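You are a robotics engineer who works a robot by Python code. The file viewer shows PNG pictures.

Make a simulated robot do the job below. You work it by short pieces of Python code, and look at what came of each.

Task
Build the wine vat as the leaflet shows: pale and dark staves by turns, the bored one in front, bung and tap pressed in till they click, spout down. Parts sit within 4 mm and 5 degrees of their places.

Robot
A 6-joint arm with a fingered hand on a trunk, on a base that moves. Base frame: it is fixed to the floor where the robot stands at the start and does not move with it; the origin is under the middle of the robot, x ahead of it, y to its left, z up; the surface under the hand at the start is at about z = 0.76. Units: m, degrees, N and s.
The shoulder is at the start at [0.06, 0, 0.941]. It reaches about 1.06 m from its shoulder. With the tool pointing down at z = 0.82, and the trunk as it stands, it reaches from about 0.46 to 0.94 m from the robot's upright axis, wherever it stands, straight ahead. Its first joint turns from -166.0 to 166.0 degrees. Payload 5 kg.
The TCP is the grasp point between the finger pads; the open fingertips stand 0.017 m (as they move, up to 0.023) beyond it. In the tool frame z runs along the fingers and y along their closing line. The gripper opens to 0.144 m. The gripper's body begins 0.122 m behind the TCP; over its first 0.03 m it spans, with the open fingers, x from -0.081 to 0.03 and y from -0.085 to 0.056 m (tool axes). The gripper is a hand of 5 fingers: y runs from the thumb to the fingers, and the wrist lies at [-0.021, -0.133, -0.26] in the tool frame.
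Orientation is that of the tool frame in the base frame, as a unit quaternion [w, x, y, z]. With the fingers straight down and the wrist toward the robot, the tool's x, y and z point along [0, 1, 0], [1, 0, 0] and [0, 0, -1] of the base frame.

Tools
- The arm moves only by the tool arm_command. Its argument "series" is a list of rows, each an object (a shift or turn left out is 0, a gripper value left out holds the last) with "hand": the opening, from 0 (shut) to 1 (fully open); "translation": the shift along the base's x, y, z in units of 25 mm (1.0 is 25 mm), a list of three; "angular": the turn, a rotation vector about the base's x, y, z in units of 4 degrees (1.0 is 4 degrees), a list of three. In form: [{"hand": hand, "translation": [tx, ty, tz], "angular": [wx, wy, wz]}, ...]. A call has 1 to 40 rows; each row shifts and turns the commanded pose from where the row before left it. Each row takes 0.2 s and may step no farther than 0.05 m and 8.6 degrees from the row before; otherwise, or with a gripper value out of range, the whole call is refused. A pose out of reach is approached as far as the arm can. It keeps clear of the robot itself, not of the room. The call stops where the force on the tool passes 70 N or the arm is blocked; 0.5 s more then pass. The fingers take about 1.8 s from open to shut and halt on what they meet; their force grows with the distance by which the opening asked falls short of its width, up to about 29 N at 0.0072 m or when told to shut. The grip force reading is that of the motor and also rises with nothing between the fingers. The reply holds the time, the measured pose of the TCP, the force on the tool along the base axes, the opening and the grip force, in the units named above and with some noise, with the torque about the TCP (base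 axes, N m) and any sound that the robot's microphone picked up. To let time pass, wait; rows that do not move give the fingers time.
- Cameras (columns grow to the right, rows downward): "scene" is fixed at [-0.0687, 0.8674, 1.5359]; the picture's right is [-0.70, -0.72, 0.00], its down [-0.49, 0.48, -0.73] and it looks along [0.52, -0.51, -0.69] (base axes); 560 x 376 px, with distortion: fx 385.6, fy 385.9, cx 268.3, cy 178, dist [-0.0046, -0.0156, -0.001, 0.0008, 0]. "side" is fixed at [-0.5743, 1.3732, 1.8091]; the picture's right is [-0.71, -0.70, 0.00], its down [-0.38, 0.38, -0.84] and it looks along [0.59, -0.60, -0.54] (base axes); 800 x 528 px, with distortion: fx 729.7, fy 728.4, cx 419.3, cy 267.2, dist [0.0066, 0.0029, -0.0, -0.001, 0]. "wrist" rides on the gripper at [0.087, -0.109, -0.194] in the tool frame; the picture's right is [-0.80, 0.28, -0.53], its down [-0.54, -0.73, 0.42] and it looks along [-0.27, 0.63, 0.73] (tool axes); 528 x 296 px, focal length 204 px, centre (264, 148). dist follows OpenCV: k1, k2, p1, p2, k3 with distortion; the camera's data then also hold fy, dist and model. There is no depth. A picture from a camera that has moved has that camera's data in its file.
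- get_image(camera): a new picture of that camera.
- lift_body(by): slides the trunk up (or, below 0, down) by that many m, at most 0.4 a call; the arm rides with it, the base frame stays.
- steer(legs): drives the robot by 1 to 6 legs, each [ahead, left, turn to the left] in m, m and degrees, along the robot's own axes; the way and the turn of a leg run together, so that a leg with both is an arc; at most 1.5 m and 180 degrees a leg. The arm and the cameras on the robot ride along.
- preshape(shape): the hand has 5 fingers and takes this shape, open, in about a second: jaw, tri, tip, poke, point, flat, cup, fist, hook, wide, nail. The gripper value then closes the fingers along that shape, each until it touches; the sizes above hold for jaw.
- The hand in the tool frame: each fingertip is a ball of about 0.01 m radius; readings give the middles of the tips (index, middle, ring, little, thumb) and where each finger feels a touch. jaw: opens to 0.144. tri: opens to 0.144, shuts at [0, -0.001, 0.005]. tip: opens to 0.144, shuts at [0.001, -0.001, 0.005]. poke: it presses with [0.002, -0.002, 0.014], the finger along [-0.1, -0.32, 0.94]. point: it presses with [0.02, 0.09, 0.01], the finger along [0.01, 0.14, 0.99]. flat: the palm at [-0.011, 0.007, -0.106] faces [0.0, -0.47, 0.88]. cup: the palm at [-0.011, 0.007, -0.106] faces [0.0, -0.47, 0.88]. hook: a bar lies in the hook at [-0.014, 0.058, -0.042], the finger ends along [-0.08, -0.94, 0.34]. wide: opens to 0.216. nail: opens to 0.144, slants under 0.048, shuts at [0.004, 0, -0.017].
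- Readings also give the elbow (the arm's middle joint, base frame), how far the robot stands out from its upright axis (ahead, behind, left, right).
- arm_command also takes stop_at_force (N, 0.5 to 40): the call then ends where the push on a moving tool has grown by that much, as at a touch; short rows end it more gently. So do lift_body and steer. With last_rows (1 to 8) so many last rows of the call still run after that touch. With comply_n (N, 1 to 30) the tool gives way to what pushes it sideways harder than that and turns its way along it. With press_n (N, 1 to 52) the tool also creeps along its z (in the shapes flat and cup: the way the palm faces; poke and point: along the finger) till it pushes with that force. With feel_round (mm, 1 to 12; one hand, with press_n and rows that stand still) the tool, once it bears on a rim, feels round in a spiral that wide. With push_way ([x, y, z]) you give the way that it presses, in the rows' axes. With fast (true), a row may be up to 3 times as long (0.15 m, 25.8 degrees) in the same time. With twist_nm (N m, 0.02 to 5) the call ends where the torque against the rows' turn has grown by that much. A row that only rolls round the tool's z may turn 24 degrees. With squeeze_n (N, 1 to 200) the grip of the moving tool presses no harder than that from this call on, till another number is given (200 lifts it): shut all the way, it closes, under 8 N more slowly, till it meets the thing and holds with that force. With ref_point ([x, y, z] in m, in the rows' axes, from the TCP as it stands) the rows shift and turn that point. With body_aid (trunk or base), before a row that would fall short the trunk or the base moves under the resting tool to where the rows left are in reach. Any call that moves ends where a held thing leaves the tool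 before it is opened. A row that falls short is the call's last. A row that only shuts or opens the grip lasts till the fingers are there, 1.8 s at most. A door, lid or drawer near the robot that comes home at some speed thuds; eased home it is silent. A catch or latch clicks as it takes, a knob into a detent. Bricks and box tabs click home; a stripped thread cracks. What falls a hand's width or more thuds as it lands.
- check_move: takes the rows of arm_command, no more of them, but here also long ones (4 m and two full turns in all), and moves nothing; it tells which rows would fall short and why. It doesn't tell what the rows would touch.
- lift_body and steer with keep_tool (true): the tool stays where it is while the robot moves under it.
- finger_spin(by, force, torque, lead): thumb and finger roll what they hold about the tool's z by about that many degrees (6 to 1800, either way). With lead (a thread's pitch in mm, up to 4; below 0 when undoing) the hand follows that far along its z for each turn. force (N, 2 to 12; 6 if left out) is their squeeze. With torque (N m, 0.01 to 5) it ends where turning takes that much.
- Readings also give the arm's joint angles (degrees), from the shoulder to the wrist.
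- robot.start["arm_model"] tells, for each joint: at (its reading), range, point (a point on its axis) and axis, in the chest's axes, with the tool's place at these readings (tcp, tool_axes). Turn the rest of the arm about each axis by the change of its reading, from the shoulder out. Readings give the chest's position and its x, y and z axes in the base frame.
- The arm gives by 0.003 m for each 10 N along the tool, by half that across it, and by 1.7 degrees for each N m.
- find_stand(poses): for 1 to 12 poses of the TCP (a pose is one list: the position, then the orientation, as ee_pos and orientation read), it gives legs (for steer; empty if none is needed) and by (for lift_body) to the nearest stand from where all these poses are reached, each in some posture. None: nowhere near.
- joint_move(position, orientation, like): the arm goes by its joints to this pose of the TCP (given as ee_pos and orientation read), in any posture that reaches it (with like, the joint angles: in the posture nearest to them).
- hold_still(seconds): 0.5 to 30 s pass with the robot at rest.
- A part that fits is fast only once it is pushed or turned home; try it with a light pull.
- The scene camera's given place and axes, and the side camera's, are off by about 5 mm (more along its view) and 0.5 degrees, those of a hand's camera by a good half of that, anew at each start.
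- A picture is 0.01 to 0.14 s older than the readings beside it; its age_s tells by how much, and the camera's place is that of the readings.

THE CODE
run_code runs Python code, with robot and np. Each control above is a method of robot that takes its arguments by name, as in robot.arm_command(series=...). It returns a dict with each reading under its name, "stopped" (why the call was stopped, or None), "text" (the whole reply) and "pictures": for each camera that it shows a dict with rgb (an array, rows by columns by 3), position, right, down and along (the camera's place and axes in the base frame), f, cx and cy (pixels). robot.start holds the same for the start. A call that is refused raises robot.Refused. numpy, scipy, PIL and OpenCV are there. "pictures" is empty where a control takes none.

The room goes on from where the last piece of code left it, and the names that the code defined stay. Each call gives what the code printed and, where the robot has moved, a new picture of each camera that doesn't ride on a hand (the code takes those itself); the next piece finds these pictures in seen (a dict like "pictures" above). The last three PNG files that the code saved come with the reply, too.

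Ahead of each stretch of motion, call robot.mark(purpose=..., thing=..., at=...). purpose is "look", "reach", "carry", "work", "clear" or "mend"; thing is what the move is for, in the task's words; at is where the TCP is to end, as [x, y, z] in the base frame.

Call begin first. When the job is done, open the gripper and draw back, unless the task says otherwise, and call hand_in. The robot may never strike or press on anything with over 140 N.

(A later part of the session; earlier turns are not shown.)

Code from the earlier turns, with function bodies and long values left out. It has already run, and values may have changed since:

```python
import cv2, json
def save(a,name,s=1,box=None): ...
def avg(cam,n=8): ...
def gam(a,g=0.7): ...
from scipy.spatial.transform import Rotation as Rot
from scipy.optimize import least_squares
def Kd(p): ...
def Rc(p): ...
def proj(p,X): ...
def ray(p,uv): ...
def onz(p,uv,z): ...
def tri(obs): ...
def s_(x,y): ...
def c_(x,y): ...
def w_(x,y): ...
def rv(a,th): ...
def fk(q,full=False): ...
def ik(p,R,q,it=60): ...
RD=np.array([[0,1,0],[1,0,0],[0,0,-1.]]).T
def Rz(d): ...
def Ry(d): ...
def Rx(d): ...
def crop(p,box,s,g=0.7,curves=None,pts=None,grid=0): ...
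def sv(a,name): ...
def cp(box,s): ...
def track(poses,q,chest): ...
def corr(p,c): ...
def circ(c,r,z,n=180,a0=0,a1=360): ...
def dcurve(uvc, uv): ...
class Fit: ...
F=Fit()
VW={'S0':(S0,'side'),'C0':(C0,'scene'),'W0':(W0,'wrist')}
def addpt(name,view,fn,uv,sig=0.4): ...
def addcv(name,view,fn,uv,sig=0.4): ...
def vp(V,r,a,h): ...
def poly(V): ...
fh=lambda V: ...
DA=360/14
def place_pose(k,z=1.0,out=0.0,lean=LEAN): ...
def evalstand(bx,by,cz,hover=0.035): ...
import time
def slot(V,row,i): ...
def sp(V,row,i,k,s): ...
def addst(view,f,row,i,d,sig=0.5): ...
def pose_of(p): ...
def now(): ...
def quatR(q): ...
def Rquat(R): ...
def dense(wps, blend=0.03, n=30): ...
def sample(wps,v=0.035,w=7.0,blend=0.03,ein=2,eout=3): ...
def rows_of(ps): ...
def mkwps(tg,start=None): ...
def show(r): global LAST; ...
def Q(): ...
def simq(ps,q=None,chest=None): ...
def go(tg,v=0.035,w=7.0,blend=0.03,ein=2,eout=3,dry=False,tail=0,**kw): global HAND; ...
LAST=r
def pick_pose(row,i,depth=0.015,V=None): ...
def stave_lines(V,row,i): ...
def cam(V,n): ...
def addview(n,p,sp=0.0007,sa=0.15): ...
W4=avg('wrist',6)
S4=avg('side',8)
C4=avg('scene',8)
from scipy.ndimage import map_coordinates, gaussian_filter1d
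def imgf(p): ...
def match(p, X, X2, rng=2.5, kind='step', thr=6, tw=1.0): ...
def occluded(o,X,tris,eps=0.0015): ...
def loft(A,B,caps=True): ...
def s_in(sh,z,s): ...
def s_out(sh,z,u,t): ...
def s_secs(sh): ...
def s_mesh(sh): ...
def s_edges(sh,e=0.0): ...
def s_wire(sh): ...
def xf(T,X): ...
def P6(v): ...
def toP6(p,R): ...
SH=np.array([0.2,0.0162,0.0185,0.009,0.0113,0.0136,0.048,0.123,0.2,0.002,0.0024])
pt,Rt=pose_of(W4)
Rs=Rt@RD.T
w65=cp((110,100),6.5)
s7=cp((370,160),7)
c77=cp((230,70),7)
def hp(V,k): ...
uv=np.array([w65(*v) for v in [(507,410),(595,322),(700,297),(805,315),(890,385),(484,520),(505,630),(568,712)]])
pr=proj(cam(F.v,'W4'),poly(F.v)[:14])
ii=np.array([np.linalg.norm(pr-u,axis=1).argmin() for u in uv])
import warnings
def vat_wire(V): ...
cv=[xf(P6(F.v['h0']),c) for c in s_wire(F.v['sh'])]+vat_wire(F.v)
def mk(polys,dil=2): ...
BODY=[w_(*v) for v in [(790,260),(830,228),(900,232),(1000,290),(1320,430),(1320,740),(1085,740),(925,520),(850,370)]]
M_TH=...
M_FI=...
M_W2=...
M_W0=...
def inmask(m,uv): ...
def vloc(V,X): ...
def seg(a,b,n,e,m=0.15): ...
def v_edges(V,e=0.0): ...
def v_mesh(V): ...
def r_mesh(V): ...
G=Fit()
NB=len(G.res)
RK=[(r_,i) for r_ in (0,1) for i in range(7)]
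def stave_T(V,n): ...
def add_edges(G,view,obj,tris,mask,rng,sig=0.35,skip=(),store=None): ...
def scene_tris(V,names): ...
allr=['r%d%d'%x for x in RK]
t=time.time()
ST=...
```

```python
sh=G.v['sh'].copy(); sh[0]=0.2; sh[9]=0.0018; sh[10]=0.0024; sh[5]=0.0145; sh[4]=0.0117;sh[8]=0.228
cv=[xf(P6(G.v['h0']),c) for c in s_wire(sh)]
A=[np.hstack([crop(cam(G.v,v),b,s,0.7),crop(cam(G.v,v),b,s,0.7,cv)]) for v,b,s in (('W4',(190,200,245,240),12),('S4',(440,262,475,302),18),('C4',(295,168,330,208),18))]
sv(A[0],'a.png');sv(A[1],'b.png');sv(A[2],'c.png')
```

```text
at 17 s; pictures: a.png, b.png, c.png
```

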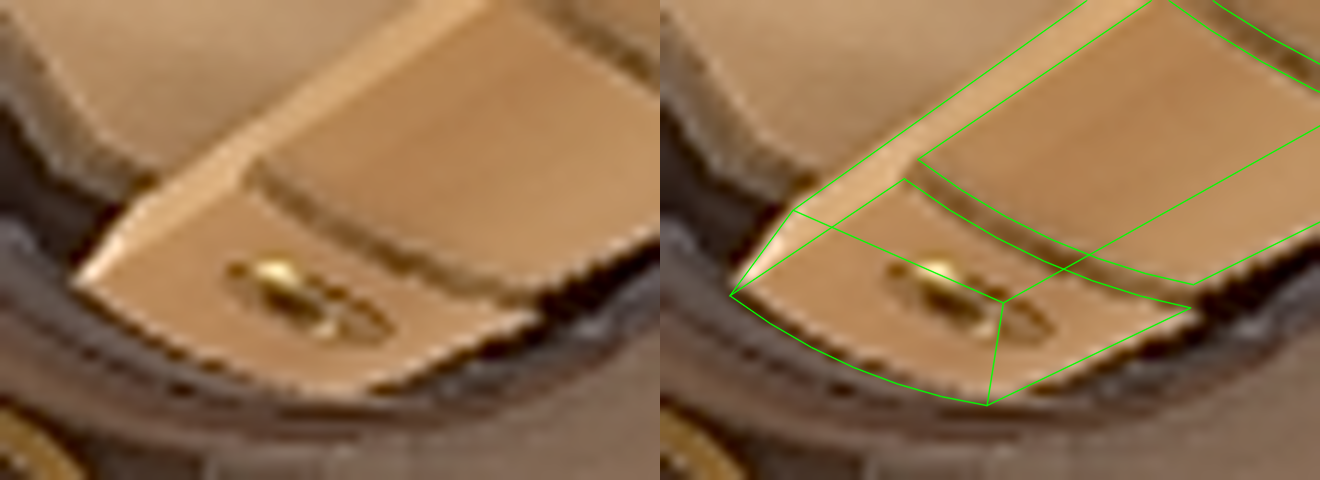

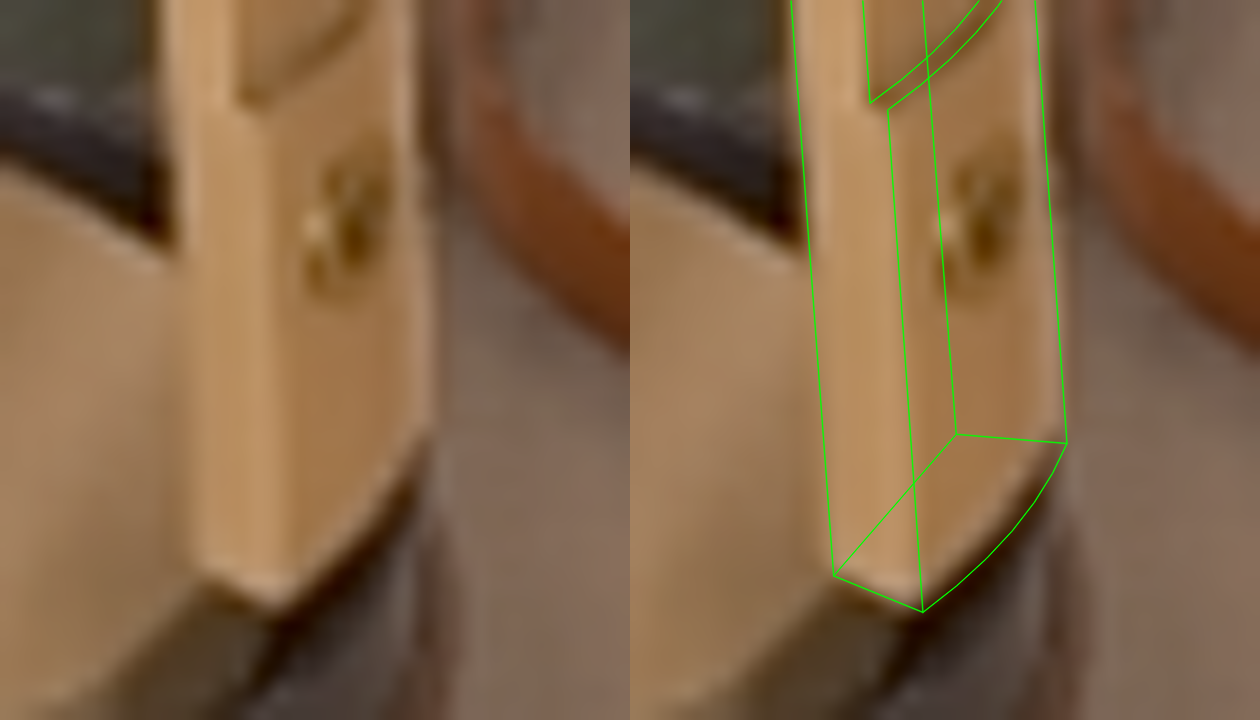

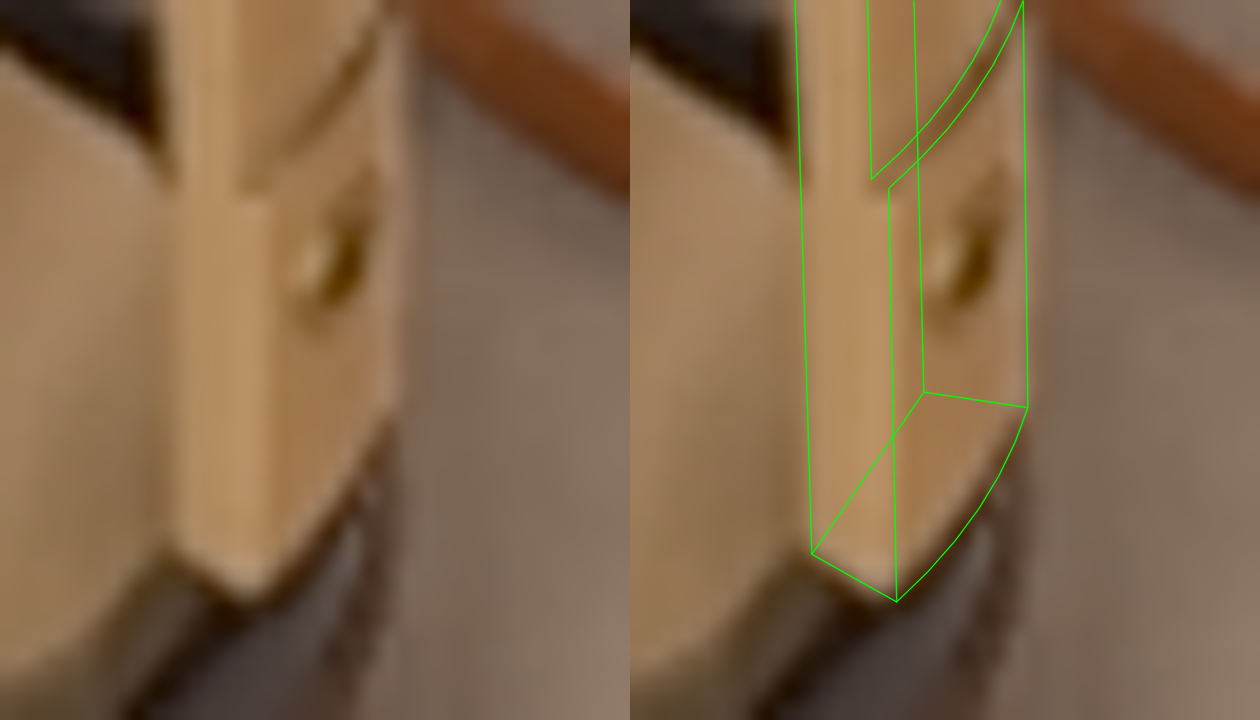

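```python
# shape: L, wi_top, wi_bot, t3, t2, t1, z2, z1, slope, sag_top, sag_bot, foot t, foot dw
def s_edges(sh,e=0.0):
    E={}; f=np.linspace(0.02,0.92,30)+e; u=np.linspace(-.8,.8,9)+e; g=np.linspace(.1,.9,9)+e
    def foot(u): X=s_out(sh,-sh[0],u,sh[11]); X[...,1]-=np.asarray(u)*sh[12]; return X
    for s,c in ((1,'L'),(-1,'R')):
        E['in'+c]=s_in(sh,-sh[0]*f,s)
        for j,(za,zb,t) in enumerate(s_secs(sh)): E['o%d%s'%(j,c)]=s_out(sh,za+(zb-za)*g*(0.8 if j==2 else 1),s,t)
        h=(np.array([.3,.5,.7])+e)[:,None]
        E['tops'+c]=s_in(sh,0,s)*(1-h)+s_out(sh,0,s,sh[3])*h
        E['bots'+c]=(s_in(sh,-sh[0],s)-[0,s*sh[12],0])*(1-h)+foot(s)*h
    for z,nm in ((0,'top'),(-sh[0],'bot')): E[nm+'i']=s_in(sh,z,1)*(1+u[:,None])/2+s_in(sh,z,-1)*(1-u[:,None])/2
    E['topo']=s_out(sh,0,u,sh[3]);E['boto']=foot(u)
    E['l2']=s_out(sh,-sh[6],u,(sh[3]+sh[4])/2)+[0,0,0.0002]; E['l1']=s_out(sh,-sh[7],u,(sh[4]+sh[5])/2)+[0,0,0.0002]
    return E
V=dict(G.v)
H=Fit(); H.v=dict(V); H.par('sh',[0.199,0.0161,0.018,0.009,0.012,0.015,0.0505,0.1245,0.228,0.0018,0.0024,0.0135,0.0005],[.001,.001,.001,.001,.001,.001,.001,.001,.01,.0001,.0001,.001,.0005])
for n in ('h0','r00','r01','r10'): H.par(n,V[n],[.002,.002,.002,3,2,2])
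t=time.time()
for rng in (1.8,1.3):
    H.res=[];ST={}
    T0=scene_tris(H.v,allr); T4=scene_tris(H.v,['h0'])
    for view,mask in (('S0',None),('C0',None),('W0',M_W0),('W2',M_W2),('W3',M_FI)):
        for n in ('r00','r01','r10'): add_edges(H,view,n,T0,mask,rng,0.6,skip=('topo',),store=ST)
    add_edges(H,'W4','h0',T4,M_TH,rng,0.3,skip=('topo','o0L'),store=ST)
    for view in('S4','C4'): add_edges(H,view,'h0',T4,None,rng,0.3,skip=('o0R','topo','topsR'),store=ST)
    H.solve(names=['sh','h0','r00','r01','r10'],loss='soft_l1',show=rng<1.5)
print(time.time()-t)
A=[crop(cam(H.v,v),b,s,0.7,[xf(P6(H.v['h0']),x) for k,x in s_edges(H.v['sh']).items()],np.vstack(ST[v])) for v,b,s in (('W4',(185,170,290,245),12),('S4',(435,205,475,302),12),('C4',(292,118,330,208),13))]
sv(A[0],'a.png');sv(np.hstack([A[1][:1160],A[2][:1160]]),'b.png')
```

```text
sh [0.1996 0.0162 0.0186 0.0093 0.0122 0.015  0.0493 0.124  0.2316 0.0018 0.0024 0.0135 0.0003] +- [0.0007 0.0001 0.0002 0.0002 0.0002 0.0002 0.0003 0.0004 0.008  0.0001 0.0001 0.001  0.0005]
h0 [ 0.3675  0.3316  1.0425 15.4929  5.103  -1.7492] +- [0.0003 0.0002 0.0003 0.2333 0.1264 0.136 ]
r00 [ 0.5702  0.1845  0.9652 12.1078  4.9896  0.1439] +- [0.0002 0.0002 0.0005 0.5068 0.1573 0.1054]
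r01 [ 0.5829  0.1309  0.9645 12.3659  5.0592 -0.0094] +- [0.0002 0.0001 0.0004 0.3893 0.143  0.0851]
r10 [ 0.6532  0.2043  0.9644 12.4999  5.1752 -0.0371] +- [0.0003 0.0002 0.0003 0.5445 0.1818 0.1243]
{'r00S0': 0.6, 'r01S0': 0.5, 'r10S0': 0.6, 'r00C0': 0.6, 'r01C0': 0.5, 'r10C0': 0.7, 'r00W0': 0.4, 'r01W0': 0.2, 'r10W0': 0.7, 'r00W2': 0.5, 'r01W2': 0.2, 'r10W2': 0.2, 'r00W3': 0.5, 'r01W3': 0.2, 'r10W3': 0.3, 'h0W4': 0.8, 'h0S4': 0.6, 'h0C4': 0.7}
21.562045097351074
at 17 s; pictures: a.png, b.png
```

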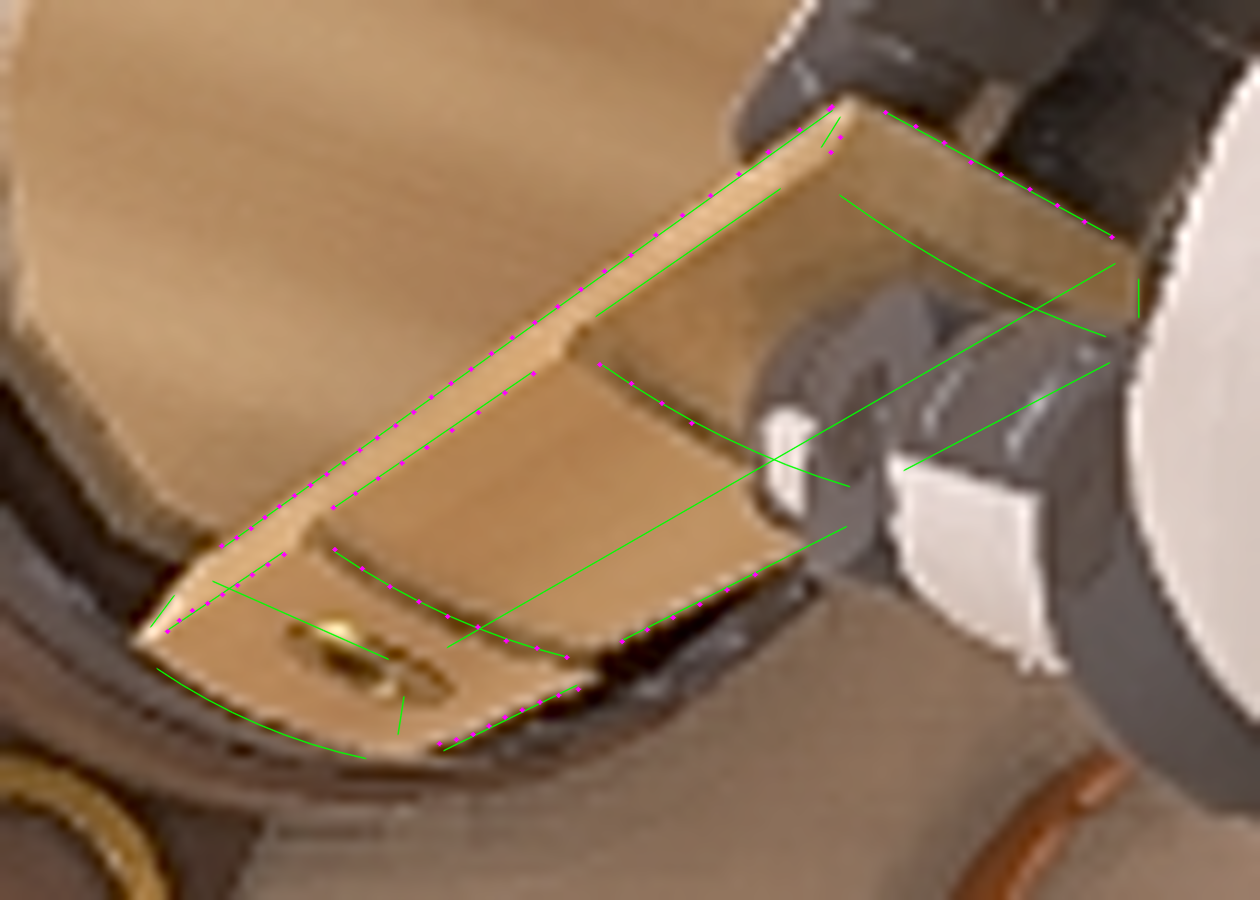

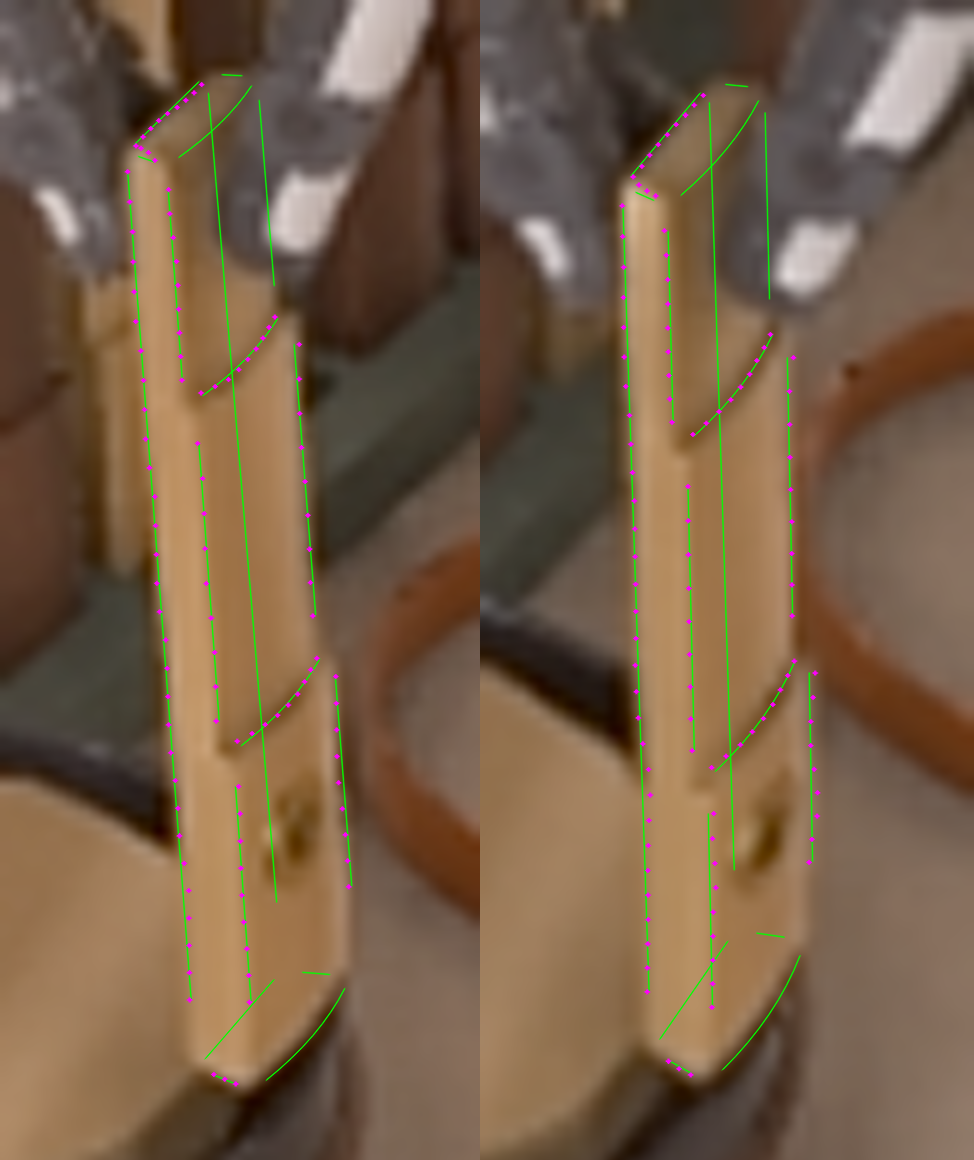

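```python
V=dict(H.v); SH=V['sh'].copy(); V['vat']=np.array([V['vat'][0],V['vat'][1],12.95])
SE=s_edges(SH);SE2=s_edges(SH,0.01)
u=np.linspace(-.8,.8,9)
SE['botw']=s_out(SH,-0.1925,u,SH[5]);SE2['botw']=s_out(SH,-0.1925,u+.01,SH[5])
shm=SH.copy();shm[0]=0.192; SM=s_mesh(shm); SWIRE=s_wire(SH)
VE=v_edges(V);VE2=v_edges(V,0.01);VM=v_mesh(V);RM=r_mesh(V)
def chain(a,b,ra,rb,n): return [list(np.array(a)*(1-t)+np.array(b)*t)+[ra*(1-t)+rb*t] for t in np.linspace(0,1,n)]
def hand_sph(w=0.011):
    h=w/2+0.009;S=[]
    for x in (0.013,-0.013): S+=chain([x,h,0.005],[x,h*.7+0.035,-0.045],.0105,.0135,7)+chain([x,h*.7+0.035,-0.045],[x,0.045,-0.10],.0135,.014,5)
    S+=chain([0,-h,0.005],[0,-h*.7-0.035,-0.05],.012,.017,7)+chain([0,-h*.7-0.035,-0.05],[0,-0.04,-0.11],.02,.027,5)
    for x in (-0.036,-0.055): S+=chain([x,-0.01,-0.08],[x,0.028,-0.062],.011,.013,4)
    for x in (0.0,-0.045): S+=chain([x,0.03,-0.12],[x*.5-0.01,-0.085,-0.2],.03,.04,6)
    S+=chain([-0.02,-0.085,-0.2],[-0.021,-0.133,-0.26],.042,.045,3)+[[0.087,-0.109,-0.2,0.028]]
    return np.array(S)
def robot_sph(T,q,chest,w=0.011):
    S=hand_sph(w).copy();S[:,:3]=xf(T,S[:,:3]);_,_,pts,_=fk(q,True);pts=pts+chest
    return np.vstack([S]+[chain(pts[i],pts[i+1],.05,.05,n) for i,n in ((1,8),(2,4),(3,8),(4,3))])
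def occ_sph(o,X,S):
    D=X-o;L=np.linalg.norm(D,axis=1);D=D/L[:,None];c=S[:,:3]-o;t=D@c.T;d2=(c**2).sum(1)[None]-t**2
    return ((d2<S[:,3]**2)&(t<L[:,None]+0.003)&(t>0)).any(1)
def edge_obs(p,E,E2,T,tris,rng,mask=None,sph=None,skip=()):
    out=[]
    for k in E:
        if k in skip: continue
        X=xf(T,E[k]); kind='valley' if k in('l1','l2') else 'step'
        c=(X-p['position'])@Rc(p)[2]
        if c.min()<0.05: continue
        m,n,good,b=match(p,X,xf(T,E2[k]),rng,kind,5 if kind=='step' else 3)
        good&=~occluded(p['position'],X,tris,0.002 if kind!='valley' else 0.006)
        if mask is not None: good&=~inmask(mask,m)
        if sph is not None: good&=~occ_sph(p['position'],X,sph)
        if good.any(): out.append(np.hstack([E[k][good],m[good],n[good],np.clip(b[good]/25,0.3,1)[:,None]]))
    return np.vstack(out) if out else np.zeros((0,8))
I3=(np.zeros(3),np.eye(3))
def eres(p,T,O): return ((proj(p,xf(T,O[:,:3]))-O[:,3:5])*O[:,5:7]).sum(1)*O[:,7]
def dT(T,d): return T[0]+T[1]@d[:3],T[1]@Rot.from_rotvec(np.radians(d[3:6])).as_matrix()
def mul(A,B): return A[0]+A[1]@B[0],A[1]@B[1]
def inv(A): return -A[1].T@A[0],A[1].T
PLACED={}; RACK={k:None for k in RK if k!=(0,2)}
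def rackT(r_,i):
    Rr=Rz(12.62); return np.array([0.5704,0.1847,0.9647])+Rr@np.array([r_*0.0853,-i*0.0556,0]),Rr@Ry(5.05)
def world_tris(extra=()):
    return np.concatenate([VM,RM]+[xf(T,SM) for T in list(PLACED.values())+[rackT(*k) for k in RACK]+list(extra)])
def register(wp,mask,extra=(),sph=None,kind='wrist',sig=(0.0008,0.15)):
    d=np.zeros(6);tris=world_tris(extra);pr=np.array([sig[0]]*3+[np.radians(sig[1])]*3)
    for rng in (2.5,1.5,1.2):
        p=corr(wp,V[kind]+d)
        O=[(I3,edge_obs(p,VE,VE2,I3,tris,rng,mask,sph,skip=('ringo',)))]+[(T,edge_obs(p,SE,SE2,T,tris,rng,mask,sph,skip=('topo','botw','boto','boti'))) for T in PLACED.values()]
        f=lambda d:np.concatenate([eres(corr(wp,V[kind]+d),T,o)/0.5 for T,o in O if len(o)]+[d/pr])
        d=least_squares(f,d,loss='cauchy',x_scale=pr).x
    return corr(wp,V[kind]+d),d,sum(len(o) for T,o in O)
def fit_stave(T0,views,sig=(.002,.002,.002,3,3,3),others=(),rngs=(3.5,2,1.3),st=None):
    d=np.zeros(6);sig=np.array(sig)
    for rng in rngs:
        T=dT(T0,d);tris=world_tris([T]+list(others))
        O=[edge_obs(p,SE,SE2,T,tris,rng,m,s,skip=sk) for p,m,s,sk in views]
        f=lambda d:np.concatenate([eres(v[0],dT(T0,d),o)/0.4 for v,o in zip(views,O) if len(o)]+[d/sig])
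        r=least_squares(f,d,loss='cauchy',x_scale=sig);d=r.x
    if st is not None: st+=O
    return dT(T0,d),[(len(o),round(float(np.sqrt(np.mean(eres(v[0],dT(T0,d),o)**2))),2)) for v,o in zip(views,O) if len(o)]
def slotF(k): return np.array([V['vat'][0],V['vat'][1],0]),Rz(V['vat'][2]+k*DA)
def describe(T,k):
    p,R=mul(inv(slotF(k)),T); e=Rot.from_matrix(R).as_euler('ZYX',degrees=True); f=p+R@[0,0,-0.1995]; g=p+R@[0,0,-0.176]
    return 'k=%d top(r,t,z)=(%.1f,%.1f,%.1f) foot=(%.1f,%.1f,%.1f) r@24=%.1f yaw %.1f lean %.1f roll %.1f'%(k,-p[0]*1e3,p[1]*1e3,p[2]*1e3,-f[0]*1e3,f[1]*1e3,f[2]*1e3,-g[0]*1e3,*e)
ZF=0.8025
def stave_target(k,up=0.0,out=0.0,tan=0.0,lean=3.0,a0=0.0808):
    R=Ry(lean); p=np.array([-a0-out,tan,ZF+0.0235+up])+R@[0,0,0.176]
    return mul(slotF(k),(p,R))
SKW=('topo','o0L','boto','boti','botsL','botsR'); SKF=('topo','botw')
def measure(k,guess=None,name='m',fixed=True):
    global INH,MEAS
    wp=avg('wrist',4);Tt=pose_of(wp);T0=mul(Tt,guess or INH)
    S=robot_sph(Tt,Q(),np.array(LAST['chest position']))
    pw,d,n=register(wp,M_FI,[T0]); 
    # stave against the camera alone first, then the view against the vat with that stave masked out
    T0=mul(pose_of(corr(pw,-V['wrist'])),guess or INH)
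    T1,_=fit_stave(T0,[(pw,M_TH,None,SKW)],(.0012,.002,.002,3,3,3),rngs=(5,3,1.5))
    pw,d,n=register(wp,M_FI,[T1]); Tc=pose_of(corr(pw,-V['wrist']))
    views=[(pw,M_TH,None,SKW)]
    if fixed: views+=[(corr(avg(c,4),V[c]),None,S,SKF) for c in ('side','scene')]
    st=[];T,info=fit_stave(T1,views,rngs=(2,1.3),st=st)
    INH=mul(inv(Tc),T); MEAS=(Tt,Tc,T)
    print(describe(T,k),info,'view corr mm/deg',np.round(d[:3]*1e3,1),np.round(np.degrees(d[3:]),2),n)
    print('   in hand',np.round(toP6(RD@INH[0]*1e3,RD@INH[1]),1))
    cv=[xf(T,c) for c in SWIRE]
    a=crop(pw,(130,115,310,295),5,0.6,[poly(V)]+[(c,(0,160,255)) for P_ in PLACED.values() for c in [xf(P_,SWIRE[0]),xf(P_,SWIRE[5])]],st[0][:,3:5])
    if fixed: a=np.hstack([a,crop(views[1][0],(365,165,485,345),5,0.6,None,st[1][:,3:5])])
    sv(a,name+'.png'); return T
def tool_for(Ts):
    # pose to command (in the readings' frame) that brings the held stave to Ts
    Tt,Tc,T=MEAS
    return mul(Ts,mul(inv(T),Tc)) if False else mul(mul(Ts,inv(T)),Tt)
INH=mul(inv(pose_of(W4)),P6(V['h0']))
t=time.time();T=measure(0);print(time.time()-t)
print(describe(stave_target(0),0))
p,R=tool_for(stave_target(0,up=0.028,out=-0.0005))
go([(p,R)],v=0.01,w=2,ein=1,eout=1)
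T=measure(0)
```

```text
k=0 top(r,t,z)=(72.4,0.7,1042.8) foot=(89.1,-7.1,844.2) r@24=87.1 yaw 2.5 lean 4.9 roll -2.0 [(97, 0.26), (121, 0.25), (121, 0.23)] view corr mm/deg [ 0.6  0.3 -0.8] [ 0.01 -0.02  0.13] 280
   in hand [ 5.2  2.1 12.5  2.3  1.7 -2. ]
7.460307836532593
k=0 top(r,t,z)=(71.6,0.0,1001.8) foot=(82.0,0.0,802.5) r@24=80.8 yaw -0.0 lean 3.0 roll 0.0
clock=18.0 stopped=None ee_pos=[0.3646, 0.3291, 1.0145] contact_force=[-0.1, 1.0, -1.7] ft_torque=[0.03, -0.06, 0.0] gripper_width=0.005 finger_force=29.1 joint angles=[-56.3, -7.4, 0.0, 138.3, -60.2, 36.5, 77.7]
   touch: [[0.0118, 0.003, 0.0062], [-0.0134, 0.004, 0.0032], -, -, [0.0006, -0.0076, 0.0037]] | joints allow a turn about the tool's z of: [180.0, -20.0]
   off target mm [-0.2 -1.1 -1.5] deg [ 0.04 -0.41 -0.09]
k=0 top(r,t,z)=(71.0,-0.4,1028.3) foot=(80.2,-0.9,829.0) r@24=79.1 yaw 0.2 lean 2.6 roll -0.1 [(97, 0.34), (122, 0.31), (121, 0.23)] view corr mm/deg [ 0.2  0.1 -0.3] [-0.05  0.03  0.33] 278
   in hand [ 5.3  2.1 13.   2.5  1.7 -2. ]
at 18 s; pictures: scene, side, m.png
```

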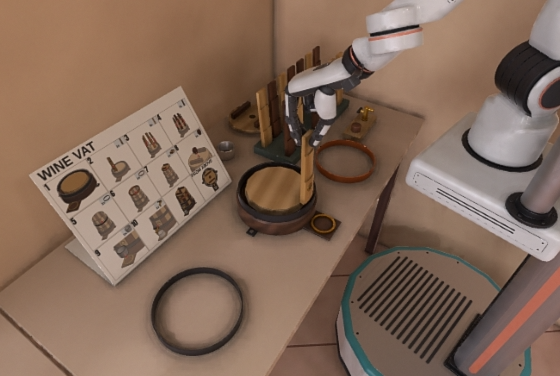

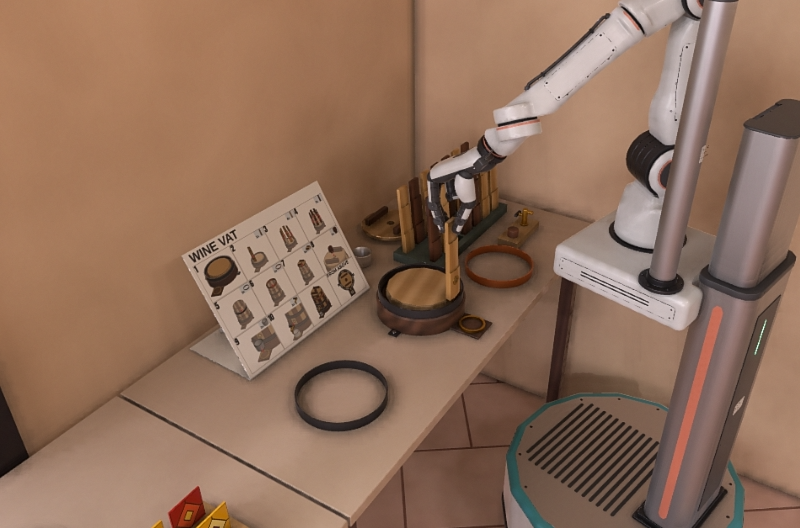

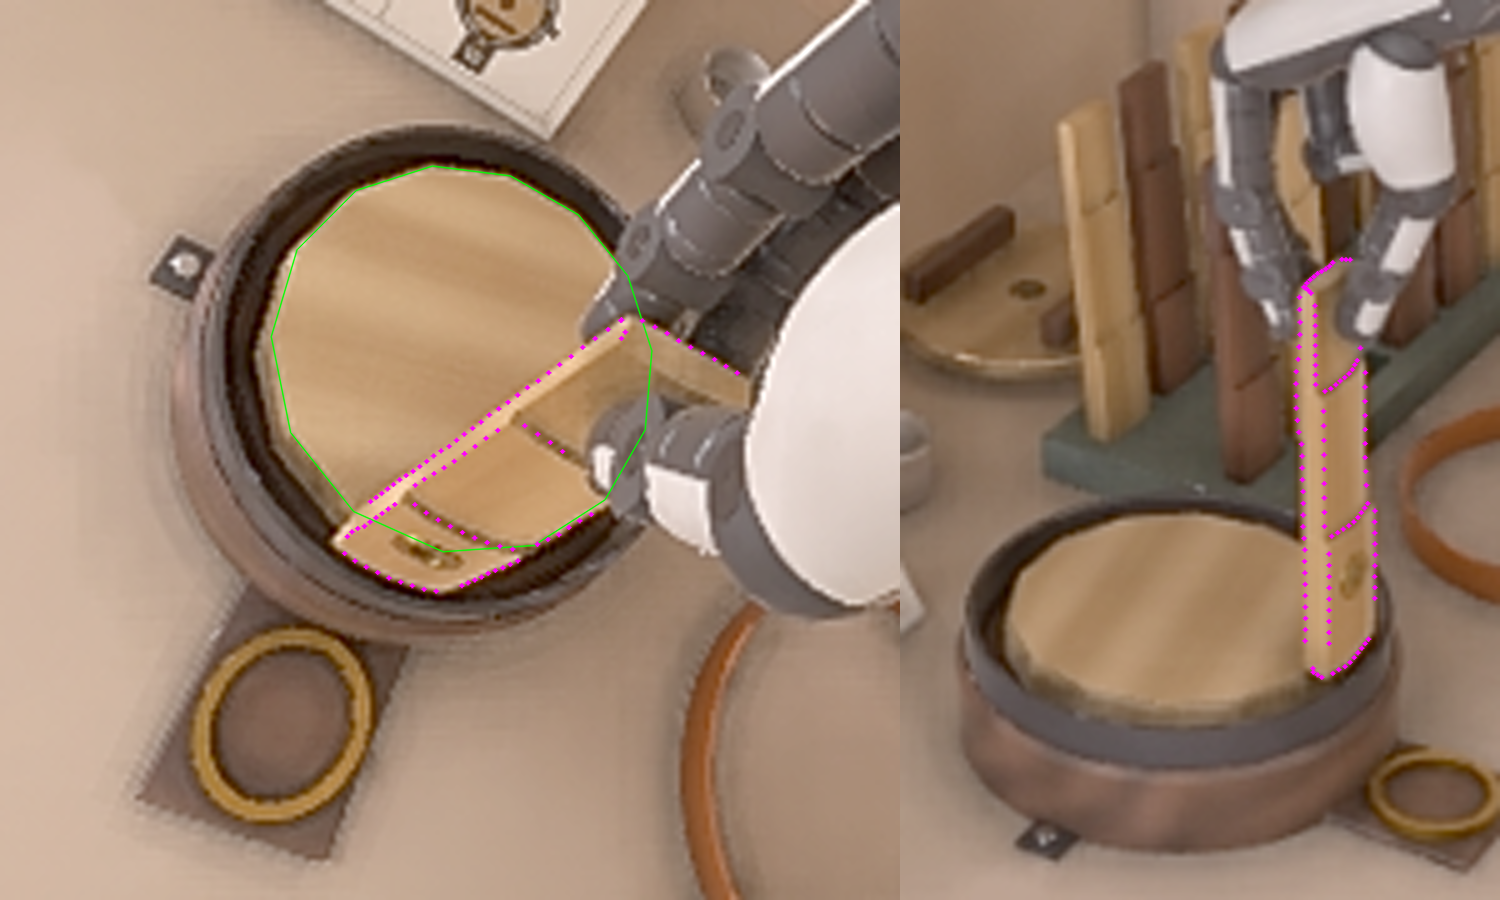

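```python
go([tool_for(stave_target(0,up=0.0245,out=-0.0005)),tool_for(stave_target(0,up=-0.003))],v=0.005,w=2,ein=0,eout=1,blend=0.001,stop_at_force=4)
T=measure(0)
```

```text
clock=19.9 stopped=stopped in row 7: the force on the tool changed by as much as was asked; the commanded pose now lies on the row's line, as far along as the tool got ee_pos=[0.3649, 0.3276, 0.9901] contact_force=[0.4, 0.5, -0.7] ft_torque=[-0.05, 0.01, -0.01] gripper_width=0.0046 finger_force=29.1 joint angles=[-56.2, -4.4, 0.0, 139.4, -64.5, 33.6, 85.0]
   touch: [[0.0129, 0.003, 0.0061], [-0.0128, 0.0042, 0.0055], -, -, [0.0006, -0.0081, 0.0047]] | joints allow a turn about the tool's z of: [180.0, -20.0] | stopped in row 7: the force on the tool changed by as much as was asked; the commanded pose now lies on the row's line, as far along as the tool got
   off target mm [ 0.2 -0.3  4.8] deg [ 0.2   0.   -0.14]
k=0 top(r,t,z)=(71.4,-0.6,1003.0) foot=(82.7,1.6,803.8) r@24=81.3 yaw 1.0 lean 3.2 roll 0.7 [(88, 0.36), (109, 0.24), (108, 0.22)] view corr mm/deg [ 0.3  0.1 -0.4] [ 0.   -0.01  0.09] 275
   in hand [ 5.6  2.1 12.4  3.8  2.1 -1.6]
at 20 s; pictures: scene, side, m.png
```

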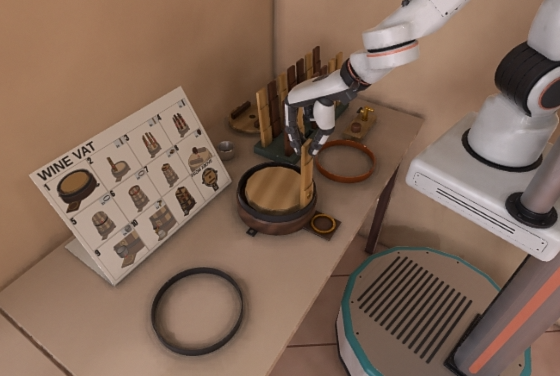

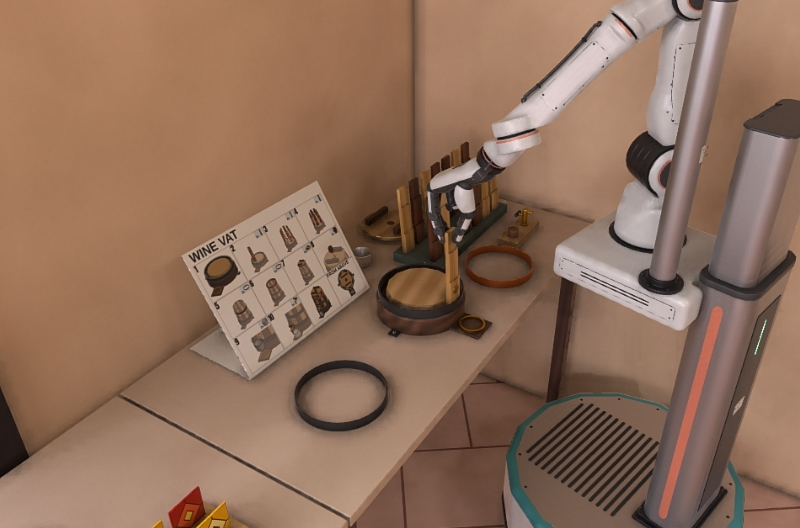

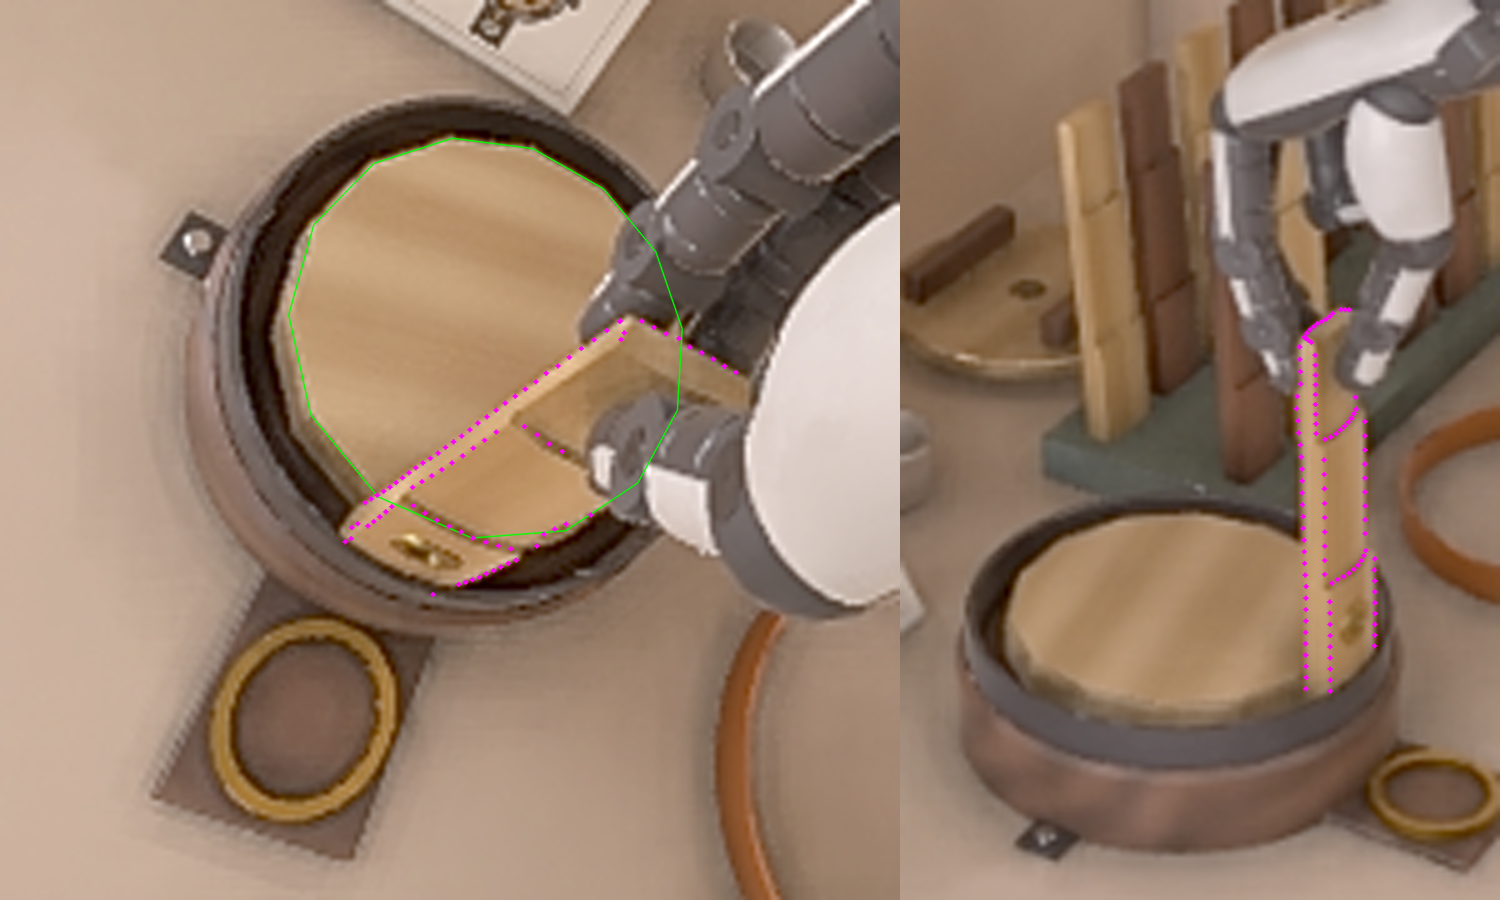

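```python
ZF=0.8038
p,R=now()
robot.mark(purpose='clear',thing='bored stave',at=[float(x) for x in p-R[:,2]*0.05])
ps=sample(mkwps([(p-R[:,2]*0.05,R,0.25)],(p,R)),v=0.025); rows=rows_of(ps)
for x in rows: x['hand']=0.25
r=robot.arm_command(series=[{'hand':0.2}]+rows); HAND=0.25; show(r)
M_OPEN=M_W2
def look_placed(ks,name='m',sig=(.003,.003,.001,3,3,2),fixed=True,rngs=(5,3,1.5)):
    wp=avg('wrist',4);Tt=pose_of(wp);S=robot_sph(Tt,Q(),np.array(LAST['chest position']),LAST['gripper_width'])
    keep={k:PLACED.pop(k) for k in ks}
    pw,d,n=register(wp,M_OPEN,list(keep.values()))
    views=[(pw,M_OPEN,None,SKW+('botw',))]
    if fixed: views+=[(corr(avg(c,4),V[c]),None,S,SKF+('boto','boti')) for c in ('side','scene')]
    PLACED.update(keep);pp=[[],[],[]]
    for k in ks:
        T0=PLACED.pop(k);st=[];T,info=fit_stave(T0,views,sig,rngs=rngs,st=st);PLACED[k]=T;print(describe(T,k),info)
        for i,o in enumerate(st): pp[i].append(o[:,3:5])
    a=crop(pw,(110,115,290,295),5,0.6,[poly(V)],np.vstack(pp[0]))
    if fixed: a=np.hstack([a,crop(views[1][0],(365,165,485,345),5,0.6,None,np.vstack(pp[1]))])
    sv(a,name+'.png')
PLACED[0]=T
look_placed([0])
```

```text
clock=22.6 stopped=None ee_pos=[0.3646, 0.3263, 1.0397] contact_force=[-0.2, 0.4, 0.3] ft_torque=[-0.03, -0.03, -0.02] gripper_width=0.0371 finger_force=0.1 joint angles=[-56.0, -10.3, 0.0, 136.8, -55.5, 39.8, 70.7]
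   joints allow a turn about the tool's z of: [180.0, -20.0]
k=0 top(r,t,z)=(64.8,1.5,1002.3) foot=(82.8,1.6,803.6) r@24=80.7 yaw 0.6 lean 5.2 roll 0.1 [(100, 0.36), (117, 0.2), (117, 0.26)]
at 23 s; pictures: scene, side, m.png
```

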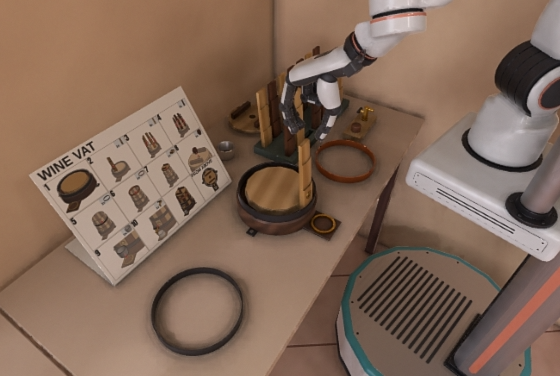

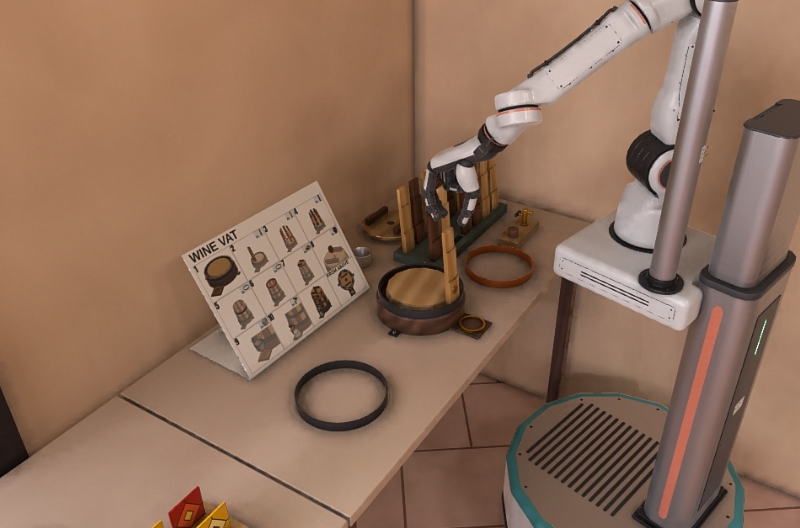

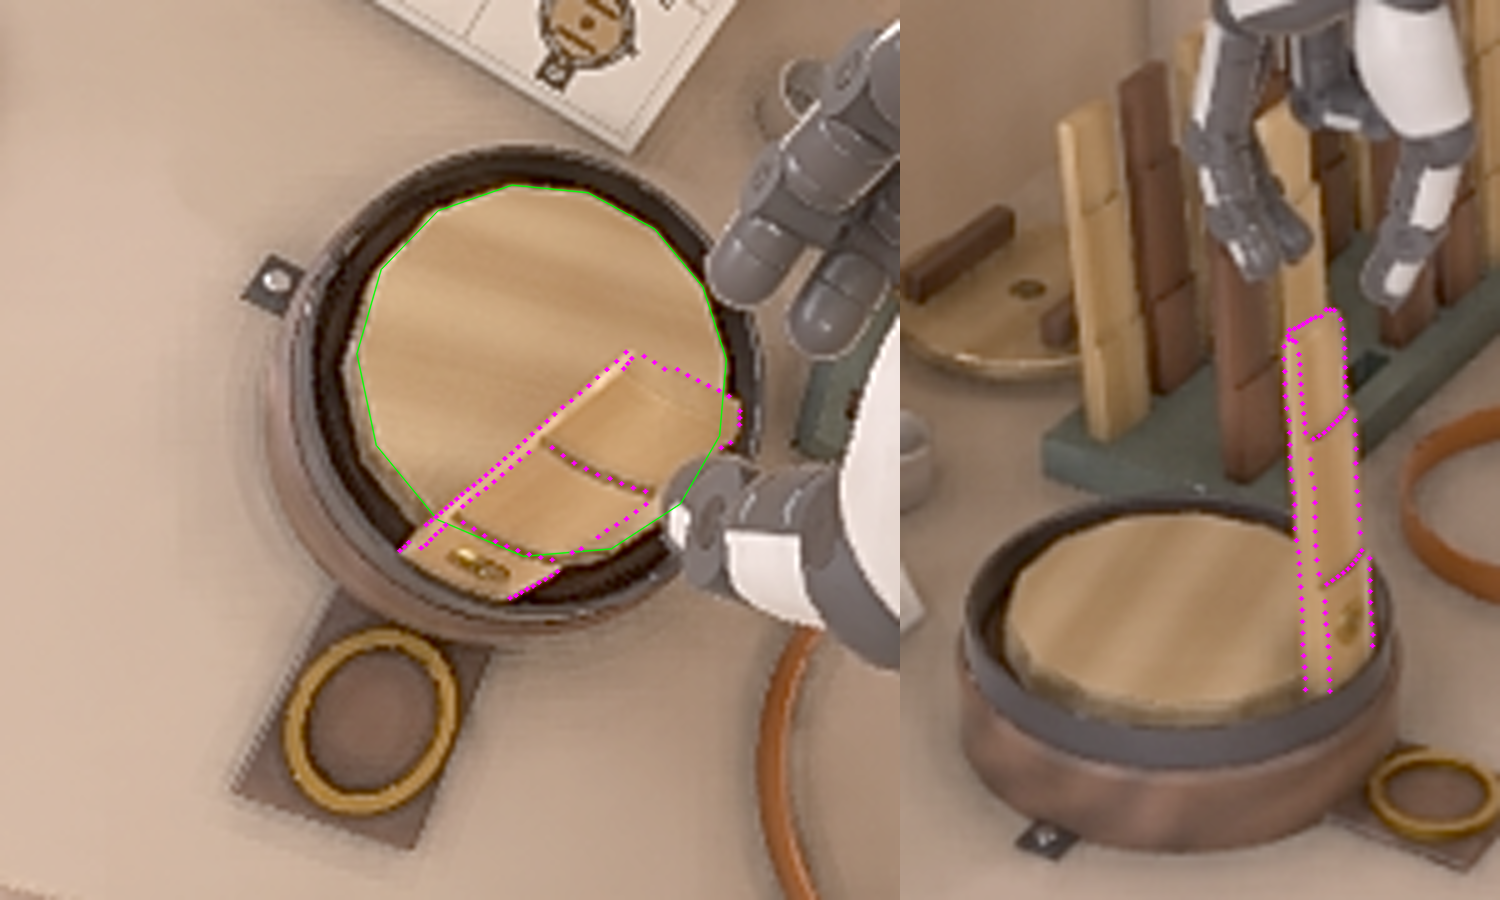

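```python
INH0=(RD.T@np.array([0.0053,0.0005,0.0145]),RD.T@Rz(2.5)@Ry(1.7))
Ts=stave_target(0,tan=0.0015,lean=3.3,a0=0.0812)
p,R=mul(Ts,inv(INH0))
robot.mark(purpose='mend',thing='bored stave',at=[float(x) for x in p])
go([(p,R,0.25)],v=0.025)
def shut():
    global HAND
    r=robot.arm_command(series=[{'hand':0.0}]); HAND=0.0; show(r); return r
shut()
p,R=now(); go([(p+[0,0,0.003],R)],v=0.003,ein=0,eout=0)
T=measure(0,INH0) if PLACED.pop(0,None) is not None else None
```

```text
clock=24.0 stopped=None ee_pos=[0.3645, 0.3307, 0.9897] contact_force=[-0.1, 0.4, -0.7] ft_torque=[0.03, 0.0, 0.02] gripper_width=0.0371 finger_force=0.0 joint angles=[-57.2, -2.9, 0.0, 137.7, -64.1, 36.1, 82.4]
   joints allow a turn about the tool's z of: [180.0, -20.0]
   off target mm [ 1.6 -0.5 -0.1] deg [0.11 0.06 0.01]
clock=25.7 stopped=None ee_pos=[0.3645, 0.331, 0.9895] contact_force=[0.6, -0.7, 0.3] ft_torque=[0.0, 0.0, -0.02] gripper_width=0.0063 finger_force=29.4 joint angles=[-57.3, -2.8, 0.0, 137.6, -64.1, 36.2, 82.4]
   mean force: [-0.16, 0.23, 0.31] | touch: [[0.0118, 0.0031, 0.0053], [-0.0131, 0.0039, 0.0045], -, -, [0.0011, -0.0082, 0.0039]] | joints allow a turn about the tool's z of: [180.0, -20.0]
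clock=26.6 stopped=None ee_pos=[0.3652, 0.3316, 0.9921] contact_force=[0.3, 0.2, -1.6] ft_torque=[0.01, 0.02, 0.01] gripper_width=0.0047 finger_force=28.9 joint angles=[-57.2, -3.1, 0.0, 137.4, -63.6, 36.5, 81.5]
   touch: [[0.0122, 0.0047, 0.0049], [-0.0124, 0.004, 0.0056], -, -, [0.001, -0.0076, 0.0039]] | joints allow a turn about the tool's z of: [180.0, -20.0]
   off target mm [0.6 0.9 0.2] deg [-0.09  0.04 -0.07]
k=0 top(r,t,z)=(67.9,1.5,1006.3) foot=(83.4,3.7,807.4) r@24=81.6 yaw -1.7 lean 4.5 roll 0.5 [(86, 0.31), (107, 0.2), (106, 0.24)] view corr mm/deg [ 0.4  0.2 -0.9] [-0.03 -0.05  0.02] 276
   in hand [ 6.5  0.6 14.   0.9  2.8  0.6]
at 27 s; pictures: scene, side, m.png
```

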